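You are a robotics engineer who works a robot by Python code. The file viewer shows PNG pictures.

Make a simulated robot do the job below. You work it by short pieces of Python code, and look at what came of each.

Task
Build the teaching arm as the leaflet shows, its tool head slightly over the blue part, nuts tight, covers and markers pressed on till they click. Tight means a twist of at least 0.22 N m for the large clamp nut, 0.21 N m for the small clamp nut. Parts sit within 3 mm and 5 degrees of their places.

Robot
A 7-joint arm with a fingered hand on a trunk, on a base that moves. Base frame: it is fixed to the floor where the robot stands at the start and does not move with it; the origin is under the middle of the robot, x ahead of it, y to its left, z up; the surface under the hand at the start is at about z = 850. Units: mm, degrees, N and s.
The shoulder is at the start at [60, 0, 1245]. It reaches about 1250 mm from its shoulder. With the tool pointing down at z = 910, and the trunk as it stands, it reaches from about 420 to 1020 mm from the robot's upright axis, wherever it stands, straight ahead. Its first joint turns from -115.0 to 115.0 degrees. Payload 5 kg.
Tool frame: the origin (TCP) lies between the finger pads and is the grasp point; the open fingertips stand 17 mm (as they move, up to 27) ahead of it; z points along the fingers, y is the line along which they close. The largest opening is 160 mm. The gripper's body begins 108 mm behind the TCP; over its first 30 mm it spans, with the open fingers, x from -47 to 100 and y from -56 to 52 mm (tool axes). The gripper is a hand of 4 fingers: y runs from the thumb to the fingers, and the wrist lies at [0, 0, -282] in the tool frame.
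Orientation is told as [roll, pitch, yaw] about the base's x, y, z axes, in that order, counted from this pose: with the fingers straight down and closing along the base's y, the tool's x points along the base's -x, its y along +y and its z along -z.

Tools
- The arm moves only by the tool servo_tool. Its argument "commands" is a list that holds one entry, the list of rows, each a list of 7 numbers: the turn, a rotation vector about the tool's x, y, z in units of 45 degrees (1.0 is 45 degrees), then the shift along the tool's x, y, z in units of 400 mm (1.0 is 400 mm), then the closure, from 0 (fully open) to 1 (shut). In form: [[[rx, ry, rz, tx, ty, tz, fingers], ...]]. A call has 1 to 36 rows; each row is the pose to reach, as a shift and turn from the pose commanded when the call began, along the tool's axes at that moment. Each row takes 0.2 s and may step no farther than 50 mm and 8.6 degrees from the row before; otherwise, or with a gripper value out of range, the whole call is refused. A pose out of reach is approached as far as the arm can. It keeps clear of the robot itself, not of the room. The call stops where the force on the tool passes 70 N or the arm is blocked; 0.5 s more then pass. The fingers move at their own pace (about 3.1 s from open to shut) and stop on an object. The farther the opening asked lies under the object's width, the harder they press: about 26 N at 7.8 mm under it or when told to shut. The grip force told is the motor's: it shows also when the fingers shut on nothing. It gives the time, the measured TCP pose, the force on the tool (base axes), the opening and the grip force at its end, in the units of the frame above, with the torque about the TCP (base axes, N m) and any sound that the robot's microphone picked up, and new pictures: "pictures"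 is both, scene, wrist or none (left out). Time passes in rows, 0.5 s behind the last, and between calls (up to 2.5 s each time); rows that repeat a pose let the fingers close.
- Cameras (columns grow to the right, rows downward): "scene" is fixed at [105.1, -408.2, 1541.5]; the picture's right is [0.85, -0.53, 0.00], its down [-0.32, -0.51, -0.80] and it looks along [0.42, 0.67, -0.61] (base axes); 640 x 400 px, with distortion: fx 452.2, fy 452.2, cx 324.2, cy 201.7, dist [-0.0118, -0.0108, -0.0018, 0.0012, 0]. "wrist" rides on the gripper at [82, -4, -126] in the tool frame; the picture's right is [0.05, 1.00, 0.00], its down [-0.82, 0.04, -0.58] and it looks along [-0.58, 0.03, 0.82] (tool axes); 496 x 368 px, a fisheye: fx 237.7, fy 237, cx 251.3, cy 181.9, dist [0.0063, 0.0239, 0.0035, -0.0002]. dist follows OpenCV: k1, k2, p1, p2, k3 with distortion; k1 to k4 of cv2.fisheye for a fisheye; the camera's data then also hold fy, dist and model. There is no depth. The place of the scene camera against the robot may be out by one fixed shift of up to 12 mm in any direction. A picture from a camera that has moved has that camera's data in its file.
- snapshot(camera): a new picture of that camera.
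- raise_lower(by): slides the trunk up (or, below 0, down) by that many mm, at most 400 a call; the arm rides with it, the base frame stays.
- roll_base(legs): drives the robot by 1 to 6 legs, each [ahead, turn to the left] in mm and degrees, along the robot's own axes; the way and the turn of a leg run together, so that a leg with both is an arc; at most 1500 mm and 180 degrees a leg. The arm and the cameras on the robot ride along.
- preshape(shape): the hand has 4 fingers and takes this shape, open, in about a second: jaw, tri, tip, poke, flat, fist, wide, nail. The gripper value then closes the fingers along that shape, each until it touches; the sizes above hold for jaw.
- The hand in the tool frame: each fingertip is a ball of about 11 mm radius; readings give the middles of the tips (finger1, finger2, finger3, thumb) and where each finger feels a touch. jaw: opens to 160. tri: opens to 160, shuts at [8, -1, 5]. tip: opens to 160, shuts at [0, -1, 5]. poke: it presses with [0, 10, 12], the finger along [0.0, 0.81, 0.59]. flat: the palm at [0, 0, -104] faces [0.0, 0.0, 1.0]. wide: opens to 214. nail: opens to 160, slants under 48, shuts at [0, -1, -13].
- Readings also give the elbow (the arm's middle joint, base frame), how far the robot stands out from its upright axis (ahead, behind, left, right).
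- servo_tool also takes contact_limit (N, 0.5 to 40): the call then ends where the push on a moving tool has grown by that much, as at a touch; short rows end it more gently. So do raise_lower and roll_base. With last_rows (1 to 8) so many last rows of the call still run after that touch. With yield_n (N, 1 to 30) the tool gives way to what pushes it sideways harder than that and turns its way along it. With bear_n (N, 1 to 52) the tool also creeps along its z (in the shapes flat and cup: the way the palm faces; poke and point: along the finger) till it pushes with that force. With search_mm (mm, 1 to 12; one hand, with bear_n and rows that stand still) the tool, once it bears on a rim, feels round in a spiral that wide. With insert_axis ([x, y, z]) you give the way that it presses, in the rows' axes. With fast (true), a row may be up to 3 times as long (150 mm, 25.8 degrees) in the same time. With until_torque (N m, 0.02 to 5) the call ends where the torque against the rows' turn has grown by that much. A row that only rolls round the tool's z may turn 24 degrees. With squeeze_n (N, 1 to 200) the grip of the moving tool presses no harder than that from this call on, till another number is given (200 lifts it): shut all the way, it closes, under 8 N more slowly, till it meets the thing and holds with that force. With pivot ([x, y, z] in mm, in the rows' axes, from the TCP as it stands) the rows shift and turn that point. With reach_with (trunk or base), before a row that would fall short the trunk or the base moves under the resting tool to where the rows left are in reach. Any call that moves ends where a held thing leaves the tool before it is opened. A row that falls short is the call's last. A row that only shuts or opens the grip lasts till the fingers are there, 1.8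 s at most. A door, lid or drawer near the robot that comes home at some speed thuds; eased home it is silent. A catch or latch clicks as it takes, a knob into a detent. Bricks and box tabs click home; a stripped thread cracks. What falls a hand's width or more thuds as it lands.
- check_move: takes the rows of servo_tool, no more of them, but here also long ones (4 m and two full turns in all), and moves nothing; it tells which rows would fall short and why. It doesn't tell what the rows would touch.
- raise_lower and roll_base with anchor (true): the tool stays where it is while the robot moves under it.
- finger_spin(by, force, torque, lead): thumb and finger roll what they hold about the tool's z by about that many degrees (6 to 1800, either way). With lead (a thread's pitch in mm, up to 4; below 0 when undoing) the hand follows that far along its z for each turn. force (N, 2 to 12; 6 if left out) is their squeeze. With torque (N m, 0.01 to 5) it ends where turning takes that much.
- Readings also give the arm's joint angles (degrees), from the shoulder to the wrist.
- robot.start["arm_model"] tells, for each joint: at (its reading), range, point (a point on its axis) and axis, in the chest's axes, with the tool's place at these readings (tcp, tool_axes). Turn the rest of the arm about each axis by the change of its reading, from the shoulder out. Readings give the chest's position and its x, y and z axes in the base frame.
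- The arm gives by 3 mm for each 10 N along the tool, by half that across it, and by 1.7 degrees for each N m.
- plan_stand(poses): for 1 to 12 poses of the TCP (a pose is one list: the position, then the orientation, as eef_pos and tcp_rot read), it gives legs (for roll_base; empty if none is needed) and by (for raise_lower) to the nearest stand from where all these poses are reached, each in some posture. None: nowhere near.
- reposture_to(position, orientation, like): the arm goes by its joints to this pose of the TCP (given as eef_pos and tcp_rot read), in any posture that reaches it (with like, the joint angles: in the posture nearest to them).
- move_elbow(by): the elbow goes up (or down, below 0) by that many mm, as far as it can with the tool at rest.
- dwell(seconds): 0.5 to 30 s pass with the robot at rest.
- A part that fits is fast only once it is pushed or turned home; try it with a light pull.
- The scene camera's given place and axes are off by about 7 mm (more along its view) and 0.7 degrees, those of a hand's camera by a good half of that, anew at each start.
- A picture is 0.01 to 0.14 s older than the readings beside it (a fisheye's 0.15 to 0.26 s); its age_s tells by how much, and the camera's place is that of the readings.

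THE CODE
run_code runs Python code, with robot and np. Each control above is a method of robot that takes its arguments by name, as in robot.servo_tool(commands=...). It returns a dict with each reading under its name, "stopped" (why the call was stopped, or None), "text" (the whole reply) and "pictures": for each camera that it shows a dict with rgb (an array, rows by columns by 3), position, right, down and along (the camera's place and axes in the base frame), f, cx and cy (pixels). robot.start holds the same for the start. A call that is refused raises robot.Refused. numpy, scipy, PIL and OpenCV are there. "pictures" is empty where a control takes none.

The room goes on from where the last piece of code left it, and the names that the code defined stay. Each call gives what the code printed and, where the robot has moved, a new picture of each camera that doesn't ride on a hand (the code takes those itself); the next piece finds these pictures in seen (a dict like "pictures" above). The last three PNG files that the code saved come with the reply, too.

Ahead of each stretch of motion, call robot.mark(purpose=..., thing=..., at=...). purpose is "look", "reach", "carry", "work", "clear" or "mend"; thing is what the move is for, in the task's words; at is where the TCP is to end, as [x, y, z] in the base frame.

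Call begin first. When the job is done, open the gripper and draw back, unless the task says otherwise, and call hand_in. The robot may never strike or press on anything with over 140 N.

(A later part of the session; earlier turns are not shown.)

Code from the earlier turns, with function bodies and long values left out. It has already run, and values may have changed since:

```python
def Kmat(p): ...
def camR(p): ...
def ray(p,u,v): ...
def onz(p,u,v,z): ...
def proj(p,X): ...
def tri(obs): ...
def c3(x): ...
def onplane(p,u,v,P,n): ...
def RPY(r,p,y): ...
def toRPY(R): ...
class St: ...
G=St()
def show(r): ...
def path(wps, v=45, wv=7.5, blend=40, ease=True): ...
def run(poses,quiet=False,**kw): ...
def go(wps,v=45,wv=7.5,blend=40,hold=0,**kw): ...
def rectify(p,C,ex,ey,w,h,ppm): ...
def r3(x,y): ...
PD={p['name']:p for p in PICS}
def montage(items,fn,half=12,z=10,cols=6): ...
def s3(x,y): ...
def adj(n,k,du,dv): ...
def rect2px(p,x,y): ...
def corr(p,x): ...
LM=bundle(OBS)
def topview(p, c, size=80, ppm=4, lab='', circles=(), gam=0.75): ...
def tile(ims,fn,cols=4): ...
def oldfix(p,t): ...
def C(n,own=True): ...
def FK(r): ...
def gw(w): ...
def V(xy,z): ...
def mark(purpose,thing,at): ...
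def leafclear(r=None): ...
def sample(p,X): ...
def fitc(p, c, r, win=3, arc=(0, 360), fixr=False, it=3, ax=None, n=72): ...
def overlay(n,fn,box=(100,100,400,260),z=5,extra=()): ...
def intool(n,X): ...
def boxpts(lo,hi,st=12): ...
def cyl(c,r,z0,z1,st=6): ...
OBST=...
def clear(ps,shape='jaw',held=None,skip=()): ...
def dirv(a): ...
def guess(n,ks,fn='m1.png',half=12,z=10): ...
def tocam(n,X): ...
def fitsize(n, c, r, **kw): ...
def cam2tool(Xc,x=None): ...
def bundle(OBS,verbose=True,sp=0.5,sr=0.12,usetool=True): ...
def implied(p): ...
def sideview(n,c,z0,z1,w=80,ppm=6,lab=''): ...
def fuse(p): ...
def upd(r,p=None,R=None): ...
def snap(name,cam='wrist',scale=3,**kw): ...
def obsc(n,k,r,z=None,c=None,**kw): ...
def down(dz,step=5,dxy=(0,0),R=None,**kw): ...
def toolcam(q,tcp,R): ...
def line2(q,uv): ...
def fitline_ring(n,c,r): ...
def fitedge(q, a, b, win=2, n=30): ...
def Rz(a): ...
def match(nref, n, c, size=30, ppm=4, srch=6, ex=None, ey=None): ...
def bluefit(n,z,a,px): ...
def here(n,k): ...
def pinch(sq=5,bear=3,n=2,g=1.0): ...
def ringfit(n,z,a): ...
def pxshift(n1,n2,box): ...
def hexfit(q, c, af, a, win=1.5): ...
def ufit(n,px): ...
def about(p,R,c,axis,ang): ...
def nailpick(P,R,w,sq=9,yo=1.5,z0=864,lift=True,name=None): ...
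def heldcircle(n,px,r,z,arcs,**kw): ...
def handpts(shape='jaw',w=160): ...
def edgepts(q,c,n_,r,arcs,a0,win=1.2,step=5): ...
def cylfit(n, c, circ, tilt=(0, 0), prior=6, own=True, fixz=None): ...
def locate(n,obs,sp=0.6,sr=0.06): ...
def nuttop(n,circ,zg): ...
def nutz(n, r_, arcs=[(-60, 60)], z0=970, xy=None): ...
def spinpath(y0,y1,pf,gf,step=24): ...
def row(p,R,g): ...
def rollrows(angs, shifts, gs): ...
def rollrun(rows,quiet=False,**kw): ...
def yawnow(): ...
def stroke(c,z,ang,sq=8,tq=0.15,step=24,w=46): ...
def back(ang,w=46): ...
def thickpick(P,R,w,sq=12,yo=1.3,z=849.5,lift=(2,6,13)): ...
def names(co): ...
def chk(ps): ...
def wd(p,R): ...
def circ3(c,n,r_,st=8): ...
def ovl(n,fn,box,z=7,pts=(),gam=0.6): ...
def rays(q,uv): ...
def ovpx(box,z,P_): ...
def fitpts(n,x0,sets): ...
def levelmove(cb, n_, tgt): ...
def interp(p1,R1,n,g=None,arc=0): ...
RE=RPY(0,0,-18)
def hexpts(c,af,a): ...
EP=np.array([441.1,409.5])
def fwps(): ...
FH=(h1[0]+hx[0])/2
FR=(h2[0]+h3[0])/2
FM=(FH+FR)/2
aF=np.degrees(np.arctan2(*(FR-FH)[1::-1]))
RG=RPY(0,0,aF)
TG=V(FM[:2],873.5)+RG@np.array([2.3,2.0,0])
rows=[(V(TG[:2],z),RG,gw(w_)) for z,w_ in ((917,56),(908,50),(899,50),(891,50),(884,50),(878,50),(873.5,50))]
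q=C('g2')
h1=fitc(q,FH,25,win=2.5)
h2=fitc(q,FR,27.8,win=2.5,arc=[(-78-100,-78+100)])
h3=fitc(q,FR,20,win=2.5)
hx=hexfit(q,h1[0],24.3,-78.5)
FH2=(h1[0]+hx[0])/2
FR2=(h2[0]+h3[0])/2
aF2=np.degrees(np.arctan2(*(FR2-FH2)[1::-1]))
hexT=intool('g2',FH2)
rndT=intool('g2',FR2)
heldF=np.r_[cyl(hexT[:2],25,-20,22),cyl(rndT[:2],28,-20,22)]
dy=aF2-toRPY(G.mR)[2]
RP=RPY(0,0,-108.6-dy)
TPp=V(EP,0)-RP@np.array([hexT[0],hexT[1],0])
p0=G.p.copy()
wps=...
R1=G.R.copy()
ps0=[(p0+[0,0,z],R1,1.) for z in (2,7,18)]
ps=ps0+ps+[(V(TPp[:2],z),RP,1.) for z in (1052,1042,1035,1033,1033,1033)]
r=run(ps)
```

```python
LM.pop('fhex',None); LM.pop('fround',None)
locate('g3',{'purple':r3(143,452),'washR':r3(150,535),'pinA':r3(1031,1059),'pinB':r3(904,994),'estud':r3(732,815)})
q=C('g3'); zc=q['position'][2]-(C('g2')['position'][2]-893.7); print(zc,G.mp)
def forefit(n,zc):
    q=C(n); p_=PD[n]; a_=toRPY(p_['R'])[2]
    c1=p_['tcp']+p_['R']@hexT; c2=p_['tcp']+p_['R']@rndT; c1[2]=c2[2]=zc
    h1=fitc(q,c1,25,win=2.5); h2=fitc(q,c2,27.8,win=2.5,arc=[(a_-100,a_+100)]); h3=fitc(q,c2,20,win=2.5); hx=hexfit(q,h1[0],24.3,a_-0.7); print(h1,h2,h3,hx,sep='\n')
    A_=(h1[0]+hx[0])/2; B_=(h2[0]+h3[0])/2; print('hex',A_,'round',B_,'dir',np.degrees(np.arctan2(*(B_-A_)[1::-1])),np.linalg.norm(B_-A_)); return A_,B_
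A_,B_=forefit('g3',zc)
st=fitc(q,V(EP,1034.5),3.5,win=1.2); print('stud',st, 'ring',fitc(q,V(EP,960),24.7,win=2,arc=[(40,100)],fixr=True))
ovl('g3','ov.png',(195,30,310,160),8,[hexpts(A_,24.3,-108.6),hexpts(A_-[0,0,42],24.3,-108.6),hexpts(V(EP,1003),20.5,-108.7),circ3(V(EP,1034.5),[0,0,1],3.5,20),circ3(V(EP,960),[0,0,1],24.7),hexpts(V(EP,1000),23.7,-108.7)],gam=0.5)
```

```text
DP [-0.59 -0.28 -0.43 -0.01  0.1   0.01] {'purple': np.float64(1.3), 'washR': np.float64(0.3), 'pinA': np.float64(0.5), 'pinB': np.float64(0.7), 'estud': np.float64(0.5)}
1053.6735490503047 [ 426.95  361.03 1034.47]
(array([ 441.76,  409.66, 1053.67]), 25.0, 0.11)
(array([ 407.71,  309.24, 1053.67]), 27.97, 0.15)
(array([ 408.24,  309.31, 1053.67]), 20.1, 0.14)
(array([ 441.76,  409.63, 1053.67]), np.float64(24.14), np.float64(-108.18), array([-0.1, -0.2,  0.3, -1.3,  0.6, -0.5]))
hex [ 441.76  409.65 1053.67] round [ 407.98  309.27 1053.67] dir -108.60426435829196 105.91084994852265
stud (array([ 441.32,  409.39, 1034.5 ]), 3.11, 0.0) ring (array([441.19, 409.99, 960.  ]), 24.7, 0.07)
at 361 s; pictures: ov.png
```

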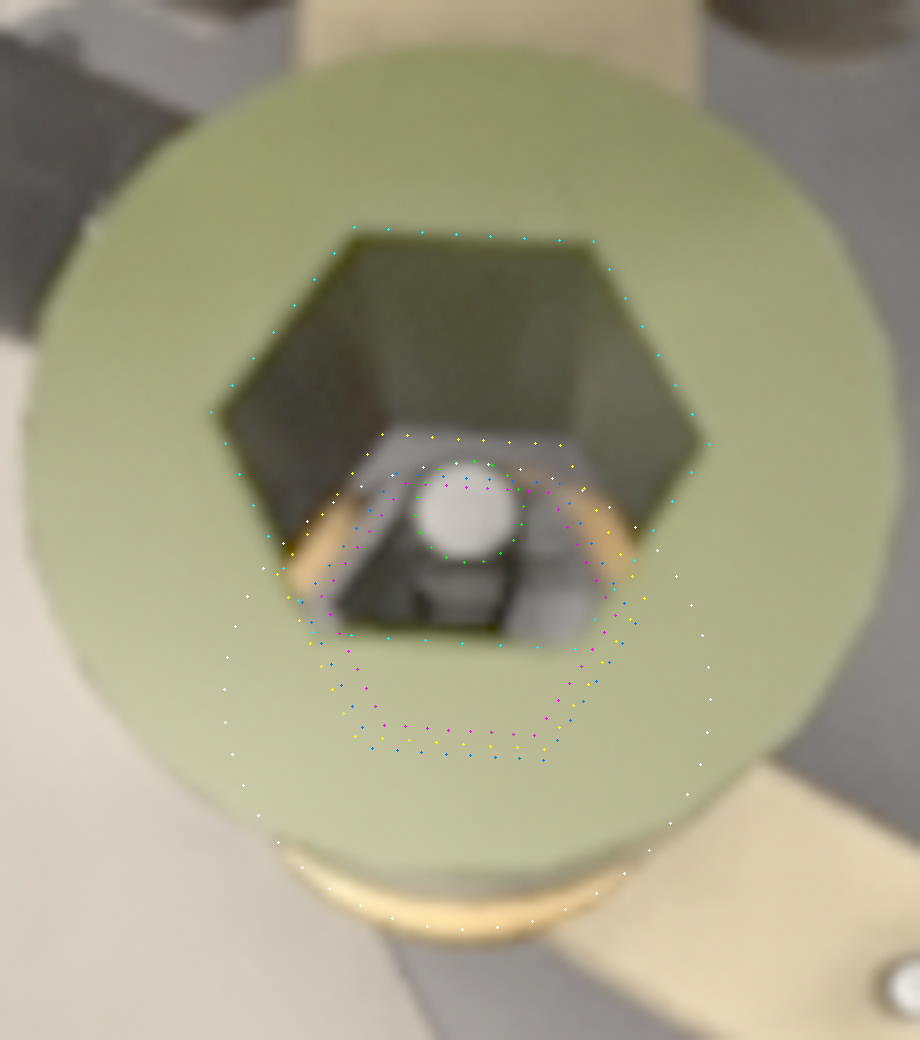

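```python
T1=G.p[:2]+[-0.45,-0.2]; R1=G.R.copy()
zs=list(np.arange(1032.5,1016,-2.0))+list(np.arange(1014,978,-3.0))
r=run([(V(T1,z),R1,1.) for z in zs],contact_limit=5); print(G.mp); snap('g4')
```

```text
t 366.4 pos [427.3, 361.0, 984.6] rot [0.0, 0.1, -108.0] F [0.7, -1.0, 0.2] T [0.02, -0.1, -0.04] w 26.8 gf 24.1 stop stopped in row 21: the force on the tool changed by as much as was asked; the commanded pose now lies on the row's line, as far along as the tool got
    fingertips: [[30.6, 23.8, 5.5], [0.0, 21.8, 5.7], [-30.6, 24.1, 5.0], [0.0, -26.1, 4.2]]
    touch: [[34.4, 16.3, 5.6], [0.0, 12.3, 6.2], [-35.4, 17.6, 5.0], [-0.1, -17.2, 3.4]]
    joint angles: [-26.3, 37.3, -5.9, 136.1, 27.9, 7.6, 16.4]
    joints allow a turn about the tool's z of: [200.0, -290.0]
    stopped in row 21: the force on the tool changed by as much as was asked; the commanded pose now lies on the row's line, as far along as the tool got
[426.94 360.76 984.1 ]
at 366 s; pictures: scene, g4.png
```

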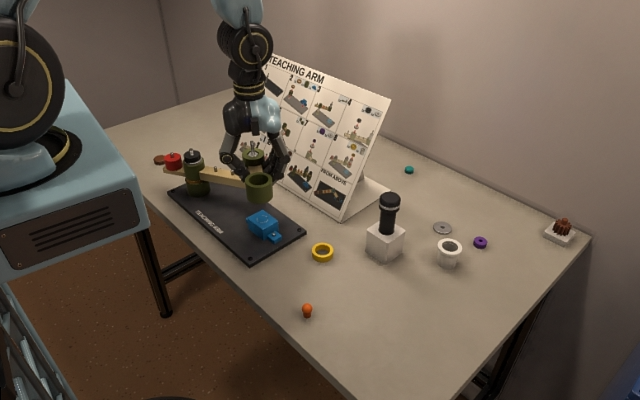

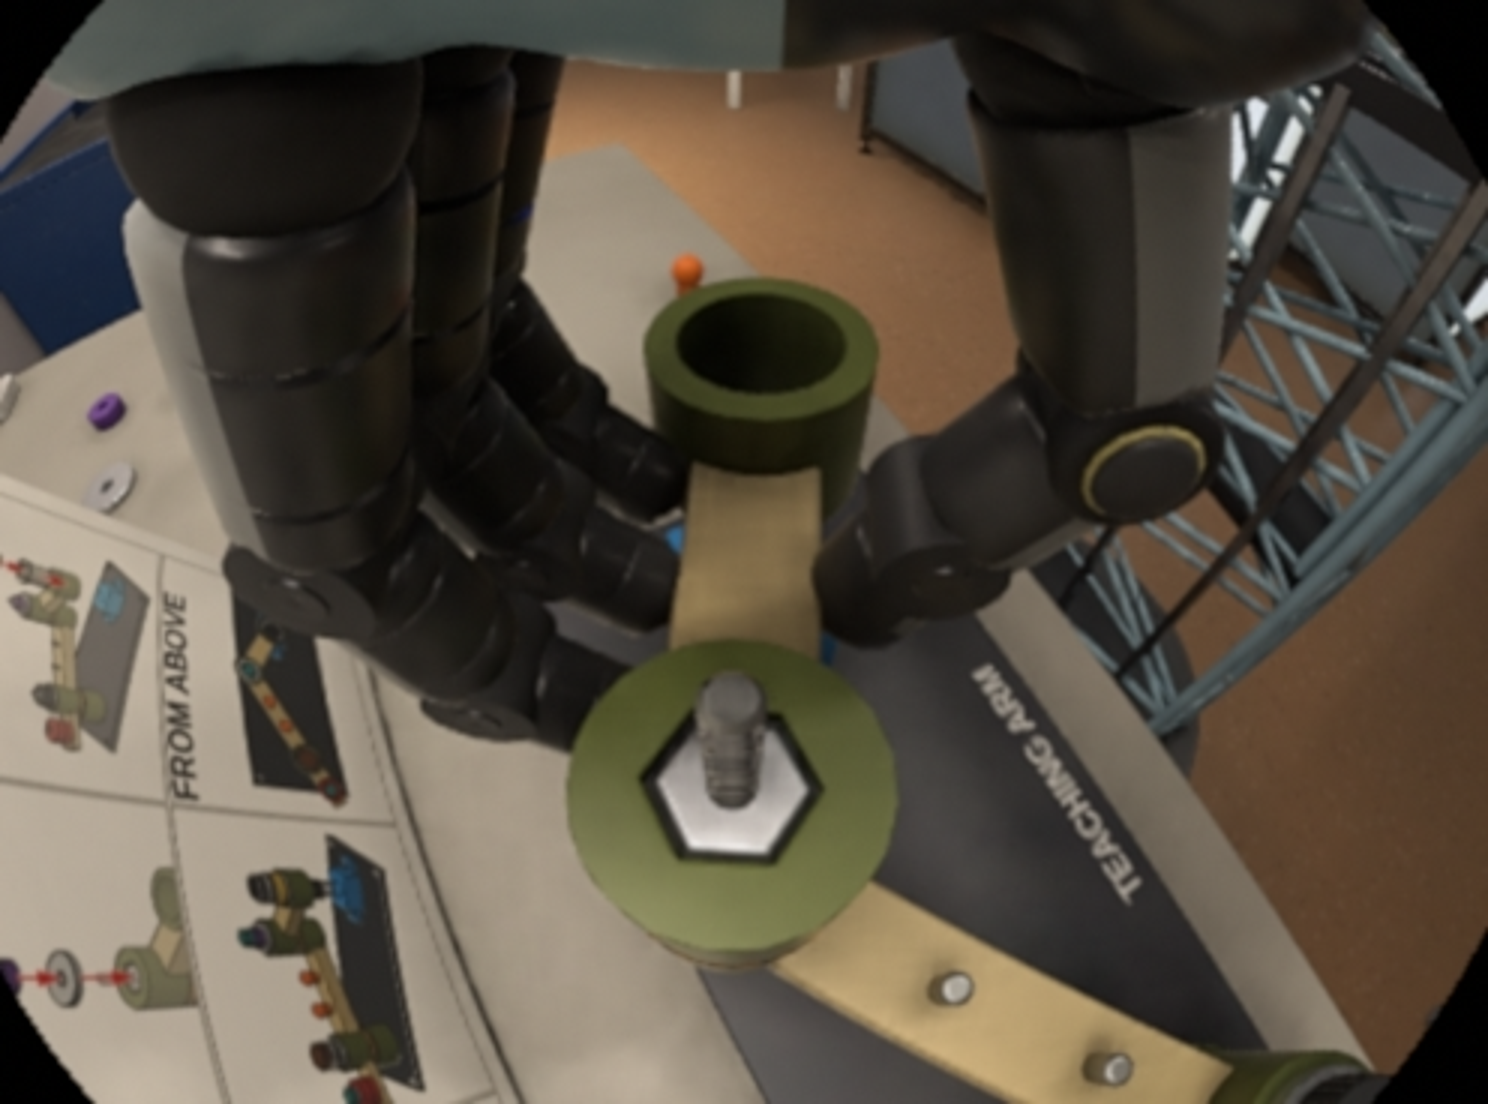

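```python
locate('g4',{'purple':r3(106,406),'washR':r3(110,486),'pinA':r3(1116,1068),'pinB':r3(956,988),'estud':r3(732,697),'or2':r3(687,269)})
q=C('g4'); zc=q['position'][2]-(C('g2')['position'][2]-893.7); print(zc,G.mp)
A_,B_=forefit('g4',zc)
print(hexfit(q,V(EP,1003),20.5,-108.7,win=1.0))
snap('g4s','scene',0)
tile([sideview('g4s',V(EP,950),900,1045,w=110,ppm=5),sideview('e0s',V(EP,950),900,1045,w=110,ppm=5)],'sv.png')
```

```text
DP [-0.56 -0.65 -0.11  0.01  0.21  0.05] {'purple': np.float64(0.7), 'washR': np.float64(0.6), 'pinA': np.float64(0.5), 'pinB': np.float64(0.7), 'estud': np.float64(0.3), 'or2': np.float64(0.5)}
1002.8869261697976 [426.65 361.19 984.11]
(array([ 441.57,  409.72, 1002.89]), 25.04, 0.1)
(array([ 407.81,  310.1 , 1002.89]), 27.85, 0.11)
(array([ 407.94,  310.03, 1002.89]), 19.94, 0.11)
(array([ 442.01,  409.15, 1002.89]), np.float64(21.13), np.float64(-107.86), array([-0.5, -1.3,  0. , -2.1, -2.1, -0.5]))
hex [ 441.79  409.43 1002.89] round [ 407.88  310.06 1002.89] dir -108.84227204875839 104.99828116327247
(array([ 441.4 ,  409.87, 1003.  ]), np.float64(20.05), np.float64(-109.74), array([-5. ,  1. ,  1. ,  1. ,  0.5,  1.2]))
at 366 s; pictures: sv.png
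```

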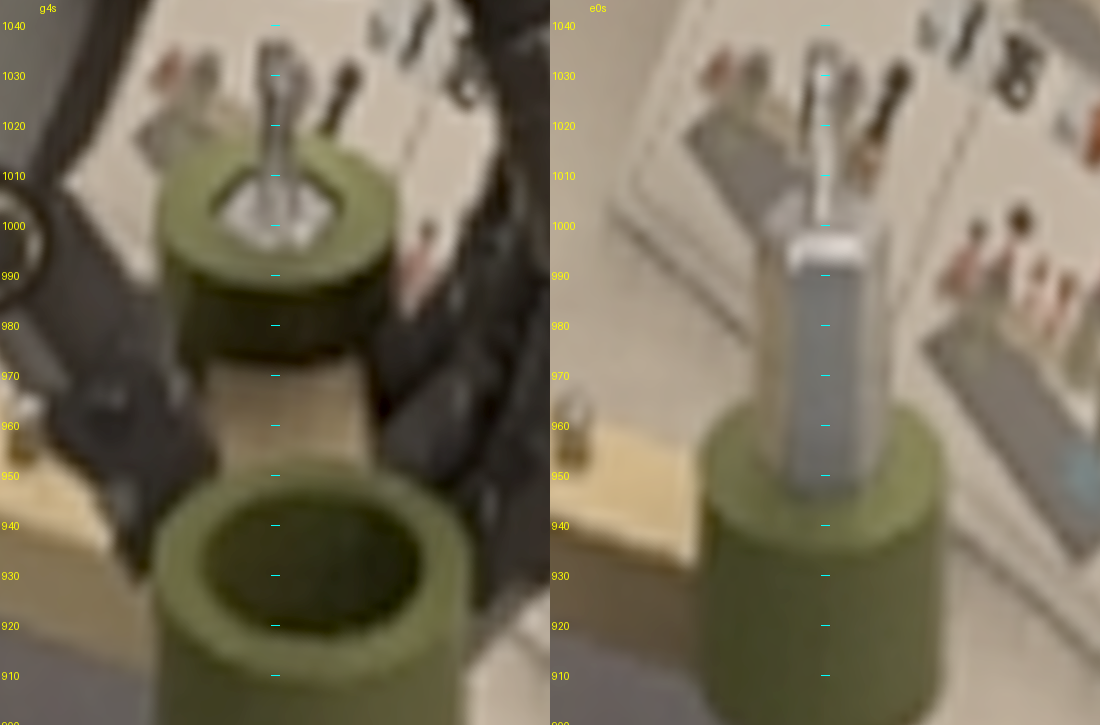

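```python
RH=B_[:2].copy(); EP=np.array([441.4,409.6]); LM['estud']=V(EP,1034.5)
OBST.pop('fore_old',None); OBST['fore']=np.r_[cyl(EP,25,960,1003),cyl(RH,28,960,1003),np.concatenate([cyl(EP+(RH-EP)*t,15,965,983) for t in (0.35,0.5,0.65)])]
OBST['purple']=cyl(LM['purple'][:2],14,851,864)
OBST['foot']=np.concatenate([np.linspace(a,b,40) for a,b in [((668,702,855),(764,292,855)),((764,292,855),(572,248,855)),((734,366,855),(660,349,1010)),((676,616,855),(602,599,1010))]])
PW=LM['washR']; RW=RPY(0,0,-8); p0=G.p.copy(); R1=G.R.copy(); g0=G.g; G.g=0
def wwps(): return [(p0+[0,0,85],R1,gw(140)),(V((450,190),1075),RPY(0,0,-62),gw(100)),(V((600,55),1062),RPY(0,0,-25),gw(70)),(V((760,85),1010),RW,gw(56)),(V(PW[:2],885),RW,gw(54))]
ps=path(wwps(),v=48,wv=7.5,blend=60); G.g=g0
print(len(ps),clear(ps[1:],'nail'),[round(wd(a,b)) for a,b,_ in ps]); chk(ps)
print(clear([(p0,R1,0)],'nail'),clear([(V(PW[:2],850),RW,gw(47))],'nail'))
```

```text
21 {'leaflet': 61, 'tool': 42, 'white': 22, 'link': 118, 'epost': 65, 'fore': 52, 'purple': 16, 'foot': 44} [437, 431, 426, 421, 417, 414, 414, 418, 430, 453, 484, 516, 548, 582, 625, 667, 706, 734, 746, 755, 759]
every row is in reach
fingertips at the last pose, as now bent (base frame): [[745.0, 142.0, 877.0], [774.0, 135.0, 877.0], [804.0, 133.0, 877.0], [768.0, 88.0, 879.0]]
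{'leaflet': 41, 'post': 92, 'blue': 88, 'link': 66, 'epost': 30, 'plate': 103, 'fore': 19, 'foot': 92} {'leaflet': 115, 'tool': 43, 'white': 22, 'purple': 15, 'foot': 33}
at 366 s; pictures: scene
```

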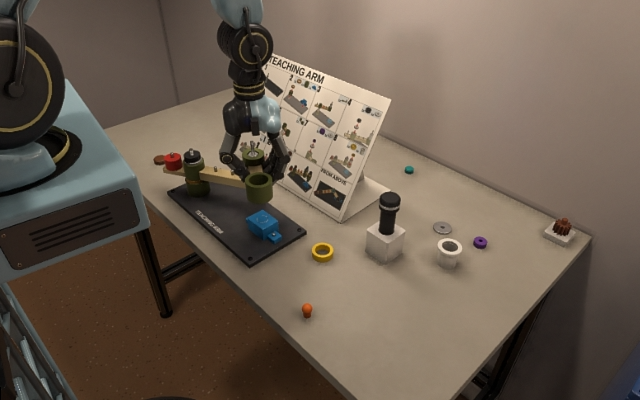

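```python
mark('clear','forearm',p0+[0,0,85])
r=robot.preshape(shape='nail'); upd(r); G.g=0; show(r); snap('h0')
mark('reach','washer',V(PW[:2],850))
ps=path(wwps(),v=48,wv=7.5,blend=60)
r=run(ps+[ps[-1]]*2); snap('h1')
```

```text
t 367.3 pos [427.7, 361.0, 982.0] rot [-0.1, 0.0, -107.9] F [0.4, -0.4, -0.2] T [-0.02, -0.03, -0.01] w 160.0 gf 0.1 stop None
    fingertips: [[30.2, 114.1, -7.6], [-0.4, 87.0, 8.2], [-29.4, 115.9, -7.7], [0.3, -88.4, 6.1]]
    joint angles: [-26.3, 37.4, -5.9, 136.0, 27.8, 7.7, 16.4]
t 372.1 pos [771.9, 113.9, 886.0] rot [-0.3, 0.2, -8.1] F [0.2, 0.3, -1.2] T [0.04, -0.04, 0.02] w 54.5 gf 0.0 stop None
    mean force: [0.37, 0.41, -0.05]
    fingertips: [[29.5, 123.4, -13.4], [0.1, 36.5, -6.9], [-30.2, 124.7, -14.8], [0.1, -40.4, -9.5]]
    joint angles: [14.8, 62.8, 8.2, 86.1, -14.2, 32.4, -76.4]
    joints allow a turn about the tool's z of: [300.0, -130.0]
at 372 s; pictures: scene, h0.png, h1.png
```

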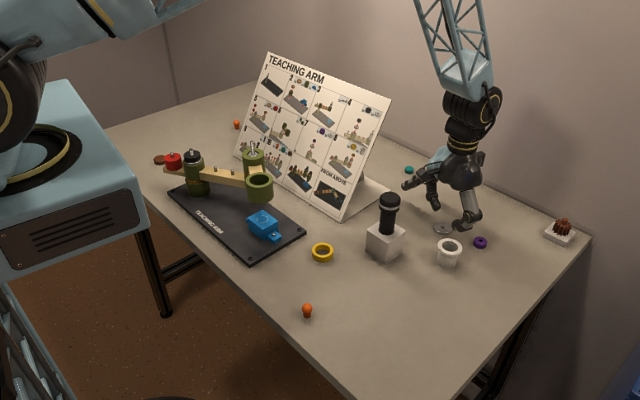

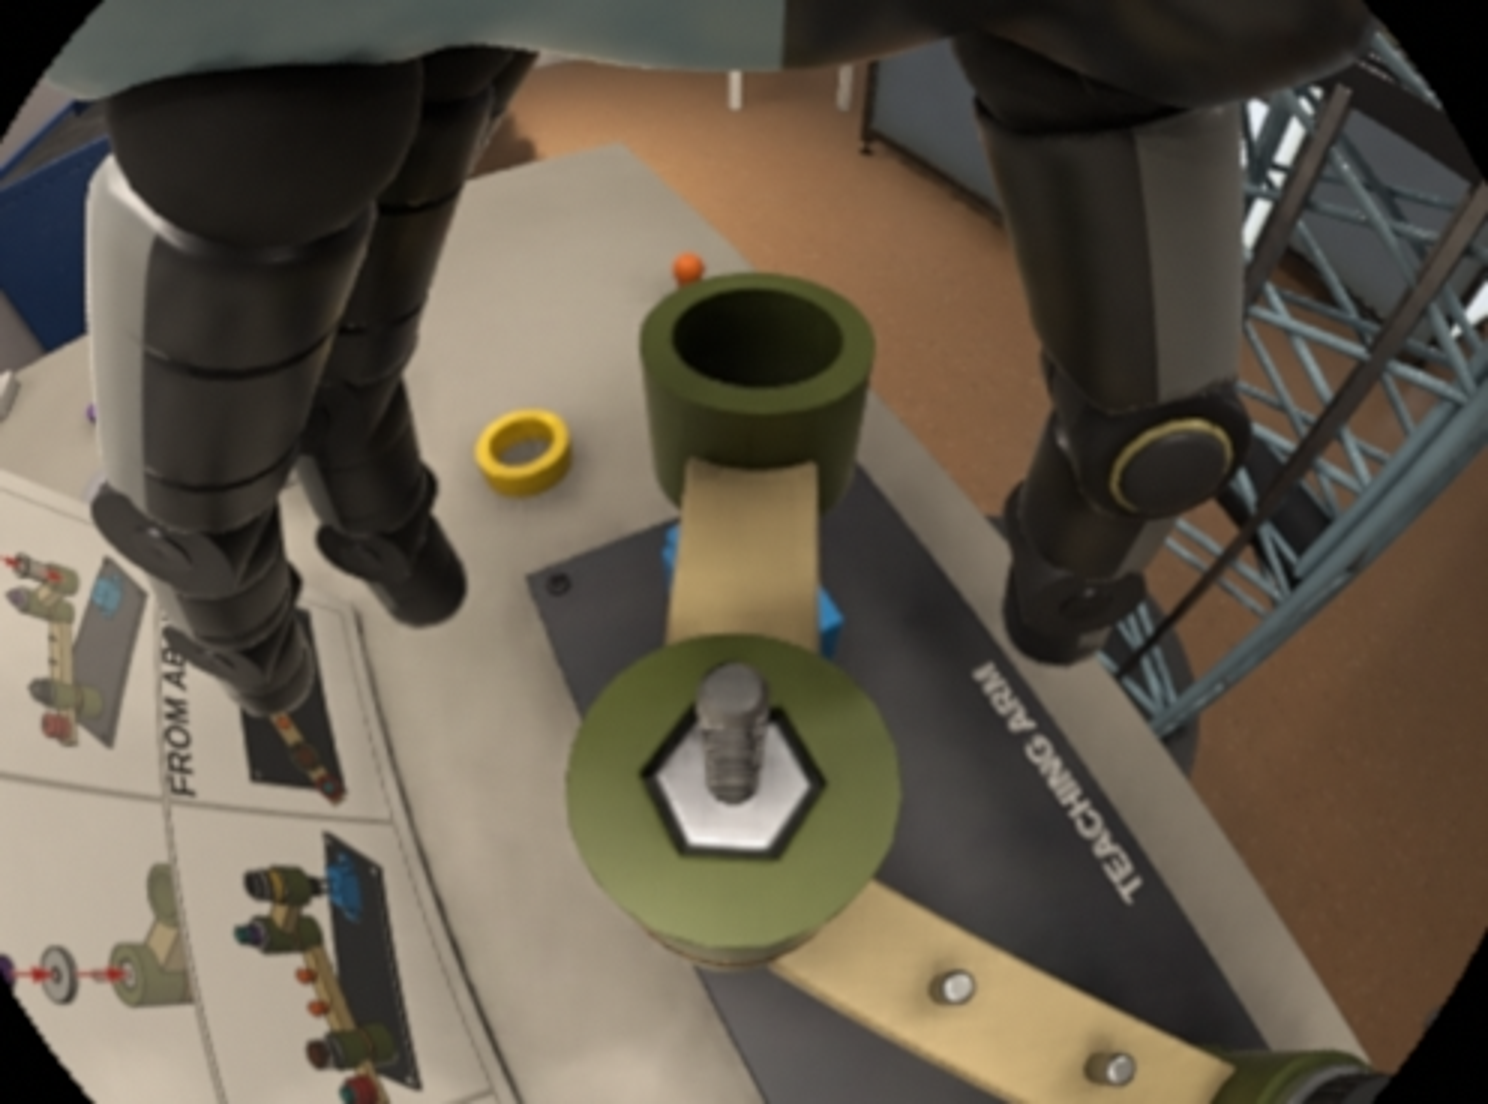

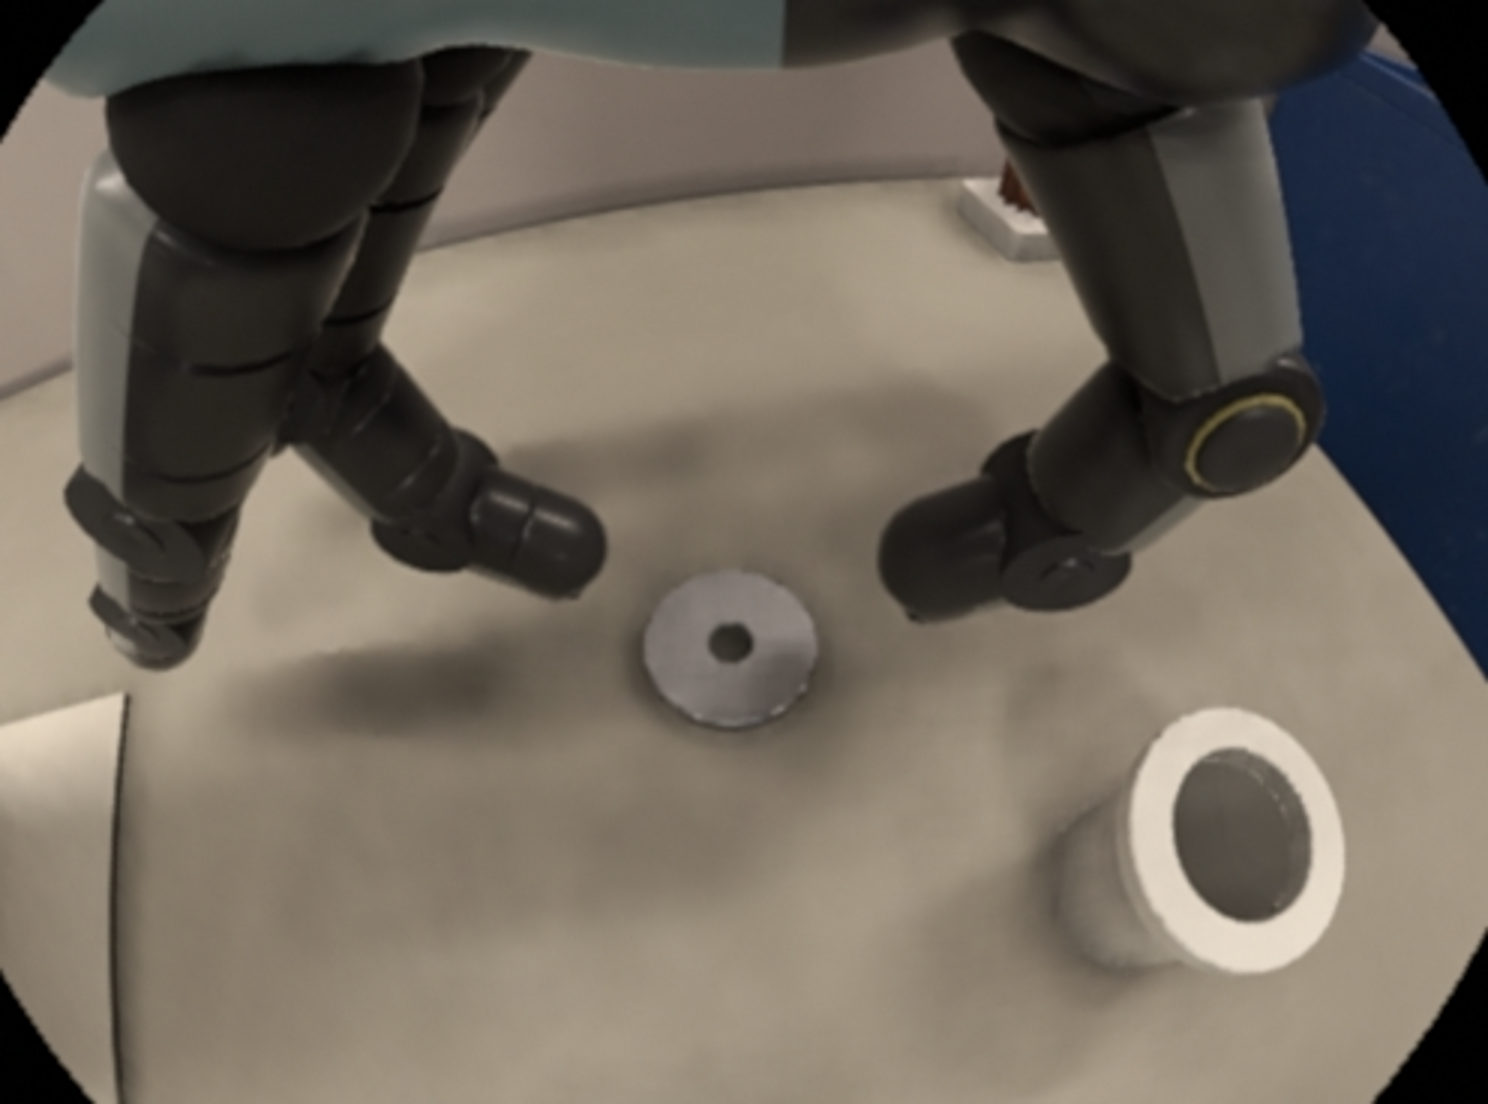

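```python
q=C('h1'); a1=fitc(q,PW,5.3,win=2); a2=fitc(q,a1[0],20.8,win=1.5,arc=[(-100,90)]); print(a1,a2,intool('h1',a1[0]))
wb=fitc(q,LM['white'],25,win=3); wb2=fitc(q,wb[0],15.5,win=2); print('white',wb,wb2)
Pc=(a1[0]+a2[0])/2
r=nailpick(Pc[:2]+[-0.5,0],RW,47,sq=9.5,yo=1.3); snap('h2')
```

```text
(array([772.3 , 115.59, 856.33]), 5.42, 0.09) (array([772.34, 115.62, 856.33]), 20.84, 0.12) [-0.29  2.3  29.47]
white (array([700.31,  29.97, 899.53]), 24.9, 0.1) (array([700.37,  29.88, 899.53]), 16.28, 0.07)
touch [772.16 117.75 850.14] True
t 376.5 pos [772.8, 116.3, 848.5] rot [0.1, -0.4, -8.4] F [0.9, 0.6, 4.6] T [0.06, 0.03, -0.02] w 48.5 gf 0.2 stop None
    mean force: [0.42, 0.68, 2.33]
    fingertips: [[30.1, 125.0, -14.6], [0.0, 34.8, -11.5], [-30.2, 124.7, -14.8], [0.5, -35.0, -14.2]]
    touch: [-, [3.7, 29.8, -0.4], -, [3.5, -33.3, -1.7]]
    joint angles: [14.3, 66.2, 7.8, 84.7, -14.5, 29.7, -75.6]
    joints allow a turn about the tool's z of: [300.0, -130.0]
t 377.6 pos [772.6, 116.1, 848.4] rot [0.0, -0.4, -8.4] F [0.1, -0.6, 2.2] T [-0.01, 0.06, 0.01] w 34.6 gf 5.1 stop None
    mean force: [-0.07, -0.18, 3.36]
    fingertips: [[30.3, 123.6, -14.4], [-0.2, 26.7, -12.2], [-29.8, 124.5, -13.8], [-0.3, -29.3, -13.9]]
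    touch: [-, [-1.1, 19.1, -7.5], -, [1.0, -24.0, -4.5]]
    joint angles: [14.2, 66.1, 7.7, 84.8, -14.5, 29.7, -75.5]
    joints allow a turn about the tool's z of: [300.0, -130.0]
t 380.0 pos [771.5, 116.2, 866.5] rot [0.3, 0.0, -8.0] F [-0.3, 0.1, 0.2] T [0.0, -0.04, 0.0] w 29.2 gf 9.0 stop None
    fingertips: [[30.2, 105.7, -0.2], [-0.4, 24.8, -11.7], [-29.4, 99.6, 2.8], [0.5, -28.8, -14.1]]
    touch: [-, [-0.9, 18.2, -1.8], -, [1.3, -20.7, -1.5]]
    joint angles: [14.9, 64.7, 8.5, 85.4, -14.5, 31.1, -76.3]
    joints allow a turn about the tool's z of: [300.0, -130.0]
at 380 s; pictures: scene, h2.png
```

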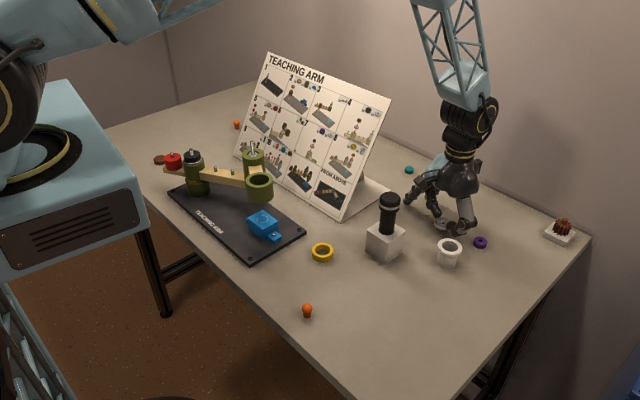

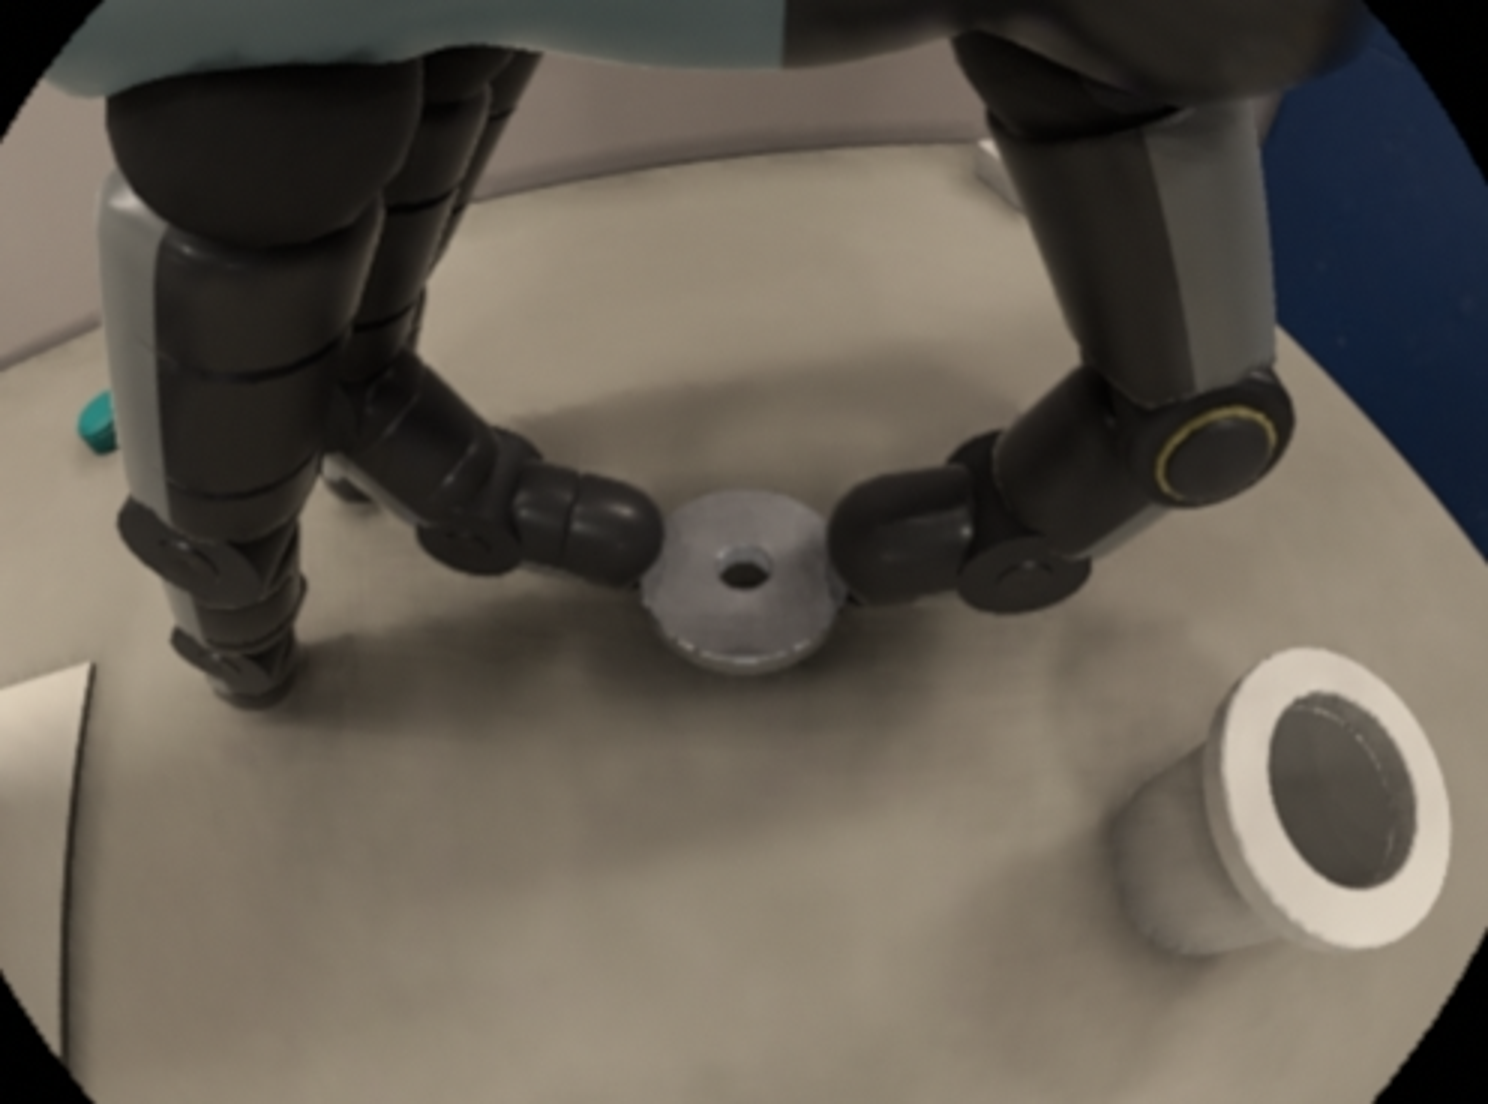

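```python
LM.pop('washR'); LM['white']=np.array([700.3,29.9,899.5])
q=C('h2'); WC=[(0,20.8,[(-60,60),(130,230)]),(0,5.4,[(110,250)]),(5,20.8,[(130,230)]),(5,5.4,[(-55,55)])]
cf=cylfit('h2',onz(q,*r3(745,567),871),WC,prior=10); washT=intool('h2',cf[0]); print(cf,washT)
ovl('h2','ov0.png',(195,125,300,220),7,[np.r_[circ3(cf[0],cf[2],20.8),circ3(cf[0],cf[2],5.4,20)],np.r_[circ3(cf[0]-5*cf[2],cf[2],20.8),circ3(cf[0]-5*cf[2],cf[2],5.4,20)]])
mark('carry','washer',V(EP,1004))
HE=V(EP,1041)-RE@np.array([washT[0],washT[1],0])
wps=[(V((770,105),920),RW,1.),(V((745,70),1020),RW,1.),(V((600,55),1060),RPY(0,0,-10),1.),(V((470,170),1068),RPY(0,0,-14),1.),(V(HE[:2]+[0,-25],1068),RE,1.),(HE+[0,0,8],RE,1.)]
ps=path(wps,v=40,wv=7,blend=60)+[(HE+[0,0,2],RE,1.),(HE,RE,1.),(HE,RE,1.),(HE,RE,1.)]; print(len(ps),clear(ps,'nail'))
r=run(ps); snap('h3')
```

```text
(array([766.78, 116.86, 876.58]), array([-0.6 ,  6.14]), array([ 0.11, -0.  ,  0.99]), 0.27) [  4.77  -0.6  -10.83]
24 {'leaflet': 67, 'post': 107, 'tool': 44, 'white': 22, 'link': 107, 'epost': 5, 'fore': 37, 'purple': 32, 'foot': 47}
t 384.9 pos [447.4, 409.5, 1040.2] rot [-0.1, -0.1, -18.1] F [-1.1, 0.3, -0.3] T [0.05, 0.02, -0.03] w 29.0 gf 9.2 stop None
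    mean force: [-0.3, -0.32, -0.44]
    fingertips: [[30.2, 105.7, -0.2], [-0.4, 24.8, -11.7], [-29.9, 99.1, 4.1], [0.5, -28.8, -14.1]]
    touch: [-, [0.4, 18.5, -1.9], -, [1.3, -20.5, -1.6]]
    joint angles: [-22.3, 31.4, 3.4, 131.5, -6.4, 17.2, -36.1]
    joints allow a turn about the tool's z of: [280.0, -190.0]
at 385 s; pictures: scene, ov0.png, h3.png
```

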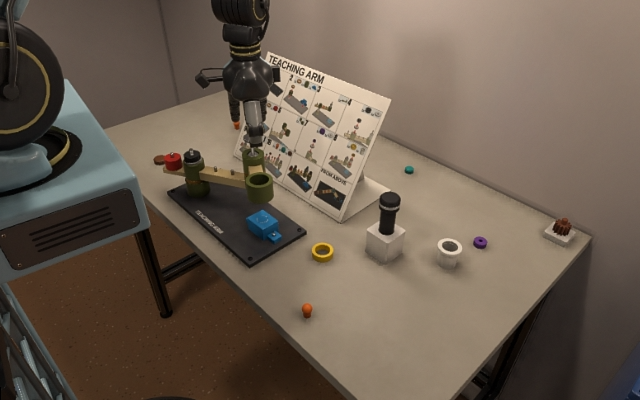

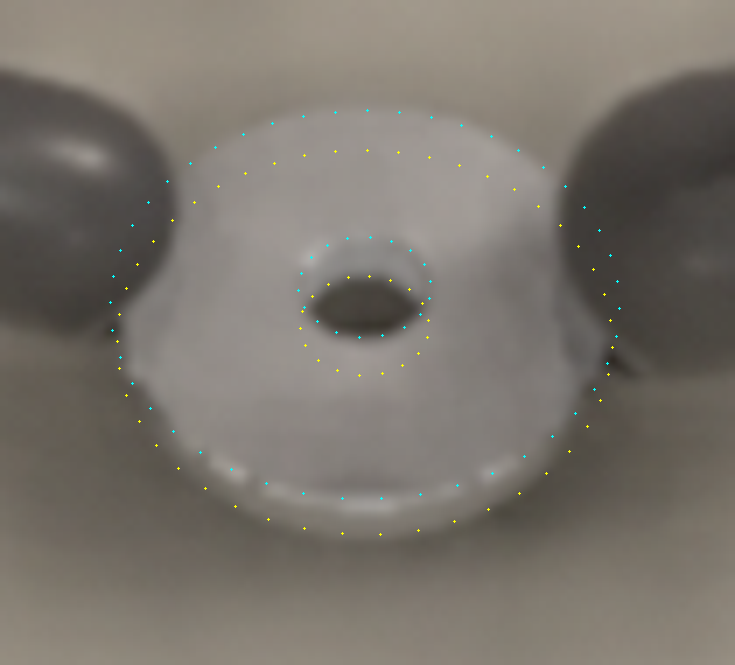

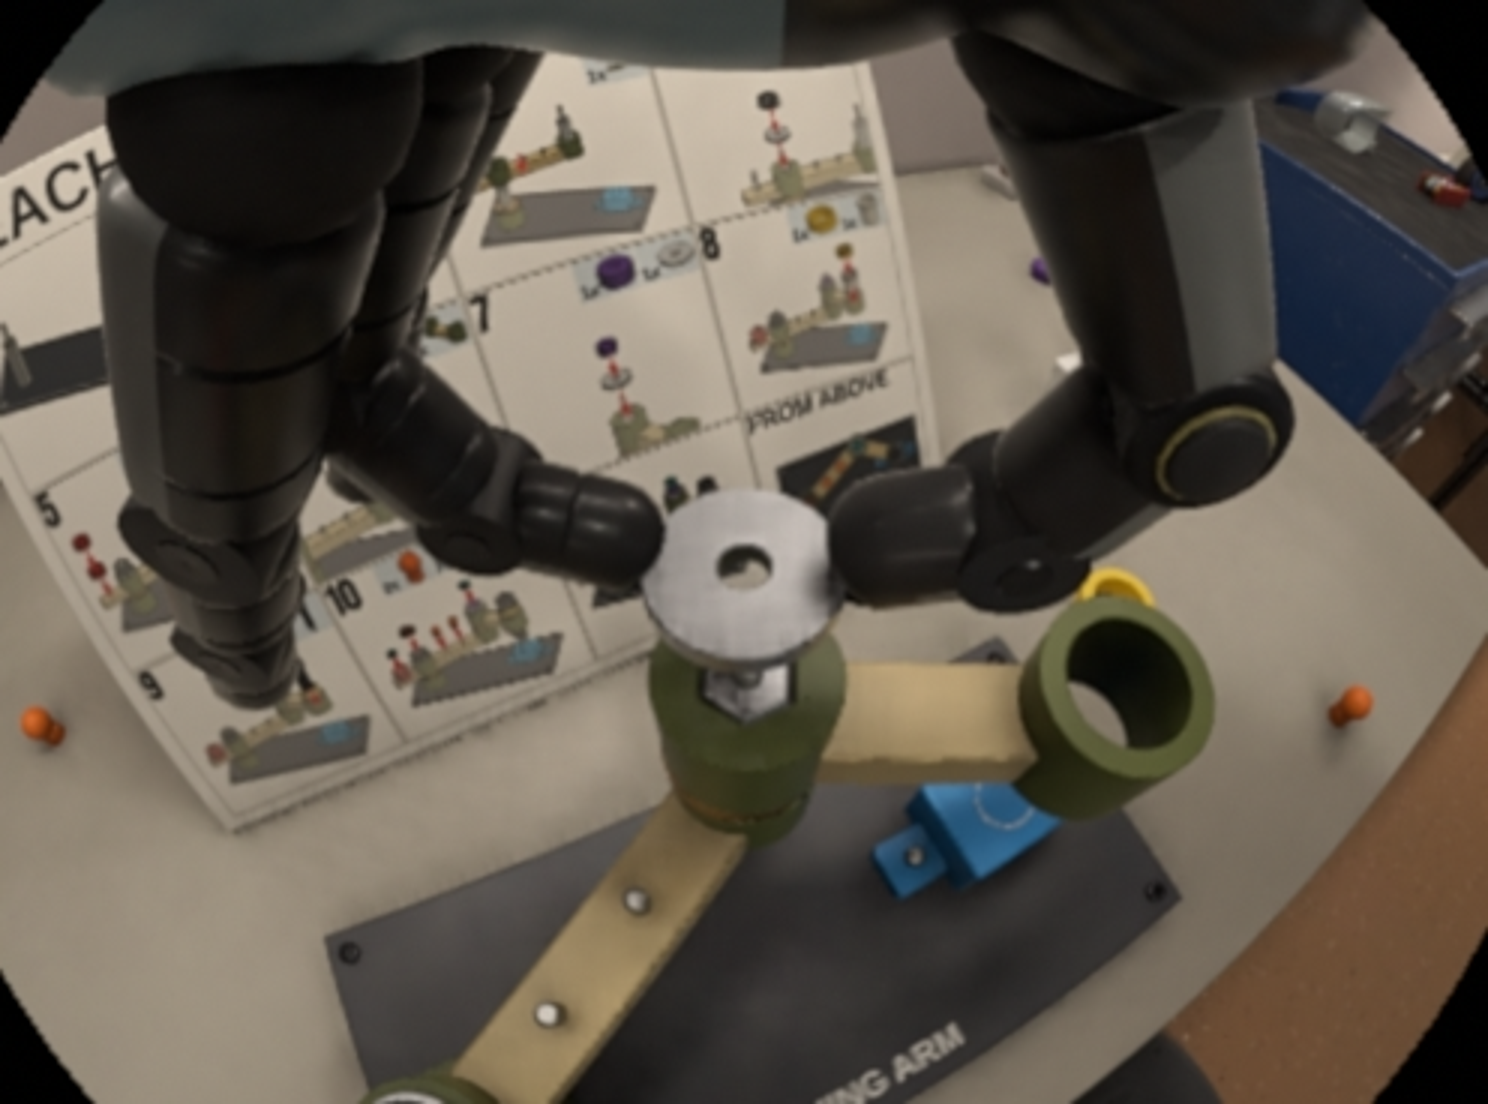

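```python
locate('h3',{'sc2':r3(349,952),'sc4':r3(1155,891),'pin1':r3(915,856),'or2':r3(1354,702),'or1':r3(37,723),'pinA':r3(547,1014),'pinB':r3(636,900)})
q=C('h3'); print(G.mp)
for fz in (None,G.mp[2]+4.5):
    cf=cylfit('h3',onz(q,*r3(745,567),G.mp[2]+4.5),WC,prior=10,fixz=fz); print(cf,intool('h3',cf[0]),cf[0]-5*cf[2])
print('hub',fitc(q,V(EP,1003),25,win=2,arc=[(60,270)],fixr=True),'round',fitc(q,V(RH,1003),27.8,win=2.5),fitc(q,V(RH,1003),20,win=2.5))
ovl('h3','ov.png',(195,100,300,220),8,[np.r_[circ3(cf[0],cf[2],20.8),circ3(cf[0],cf[2],5.4,20)],np.r_[circ3(cf[0]-5*cf[2],cf[2],20.8),circ3(cf[0]-5*cf[2],cf[2],5.4,20)],circ3(V(EP,1034.5),[0,0,1],3.5,20),circ3(V(EP,1002),[0,0,1],4,20),circ3(V(EP,1003),[0,0,1],25)])
```

```text
DP [ 0.07 -0.32 -1.15  0.02  0.    0.06] {'sc2': np.float64(0.4), 'sc4': np.float64(0.3), 'pin1': np.float64(0.7), 'or2': np.float64(0.6), 'or1': np.float64(0.5), 'pinA': np.float64(0.1), 'pinB': np.float64(0.2)}
[ 447.1   409.83 1039.87]
(array([ 444.02,  410.31, 1047.27]), array([-3.29,  0.59]), array([0.03, 0.05, 1.  ]), 0.24) [ 3.07 -0.51 -7.4 ] [ 443.88  410.05 1042.28]
(array([ 445.74,  409.46, 1044.39]), array([-3.53, -0.96]), array([0.  , 0.06, 1.  ]), 0.25) [ 1.18 -0.78 -4.51] [ 445.72  409.14 1039.4 ]
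hub (array([ 441.44,  409.43, 1003.  ]), 25.0, 0.09) round (array([ 409.22,  309.55, 1003.  ]), 27.95, 0.12) (array([ 409.3 ,  309.53, 1003.  ]), 20.04, 0.08)
at 385 s; pictures: ov.png
```

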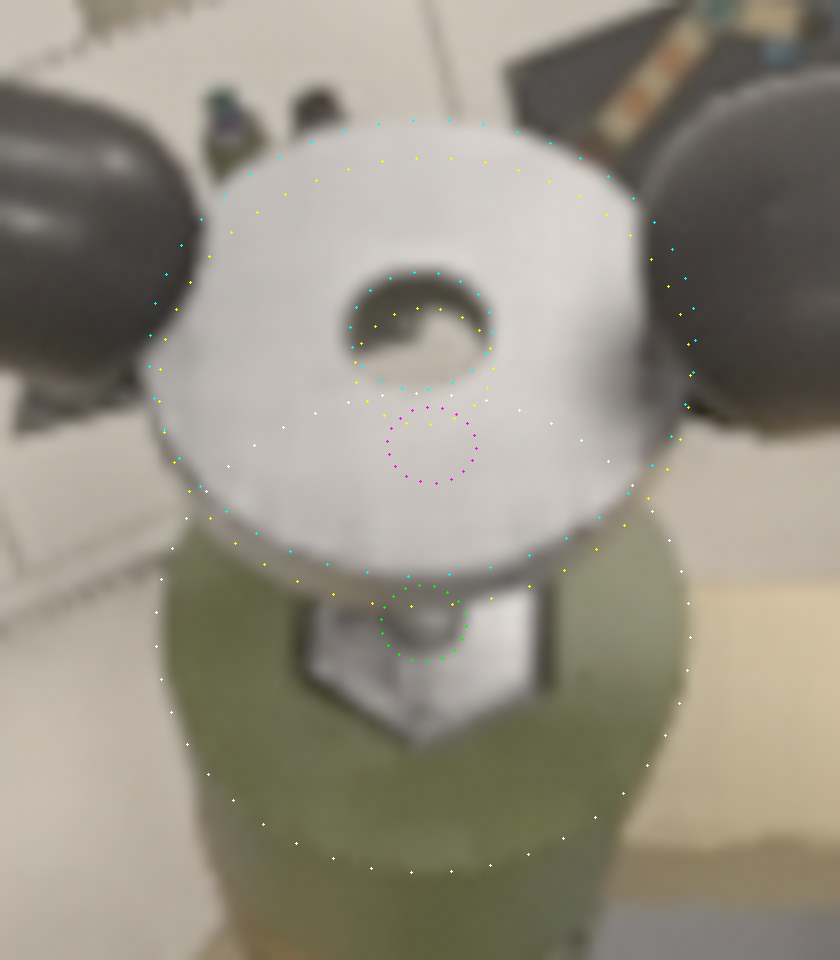

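```python
RH=np.array([409.25,309.55]); T1=G.p[:2]+[-4.0,0.2]
rows=[(V(G.p[:2]+[-2.2,0.1],1039.6),RE,1.)]+[(V(T1,z),RE,1.) for z in (1039,1037.5,1035.5,1033.5,1031,1027,1022,1017,1012,1008,1005,1003,1001,999)]
r=run(rows,contact_limit=2.5); print(G.mp); snap('h4')
```

```text
t 388.4 pos [443.9, 410.2, 1003.7] rot [0.0, -0.1, -18.1] F [0.3, -0.6, 1.1] T [-0.02, -0.01, 0.0] w 29.3 gf 9.1 stop stopped in row 15: the force on the tool changed by as much as was asked; the commanded pose now lies on the row's line, as far along as the tool got
    fingertips: [[30.2, 105.7, -0.2], [-0.4, 24.8, -11.7], [-29.9, 99.1, 4.1], [-0.7, -29.1, -12.9]]
    touch: [-, [-1.3, 18.4, -2.0], -, [-0.2, -21.2, -1.8]]
    joint angles: [-23.4, 35.8, 2.5, 131.4, -7.0, 12.8, -35.2]
    joints allow a turn about the tool's z of: [280.0, -200.0]
    stopped in row 15: the force on the tool changed by as much as was asked; the commanded pose now lies on the row's line, as far along as the tool got
[ 443.81  410.68 1003.77]
at 388 s; pictures: scene, h4.png
```

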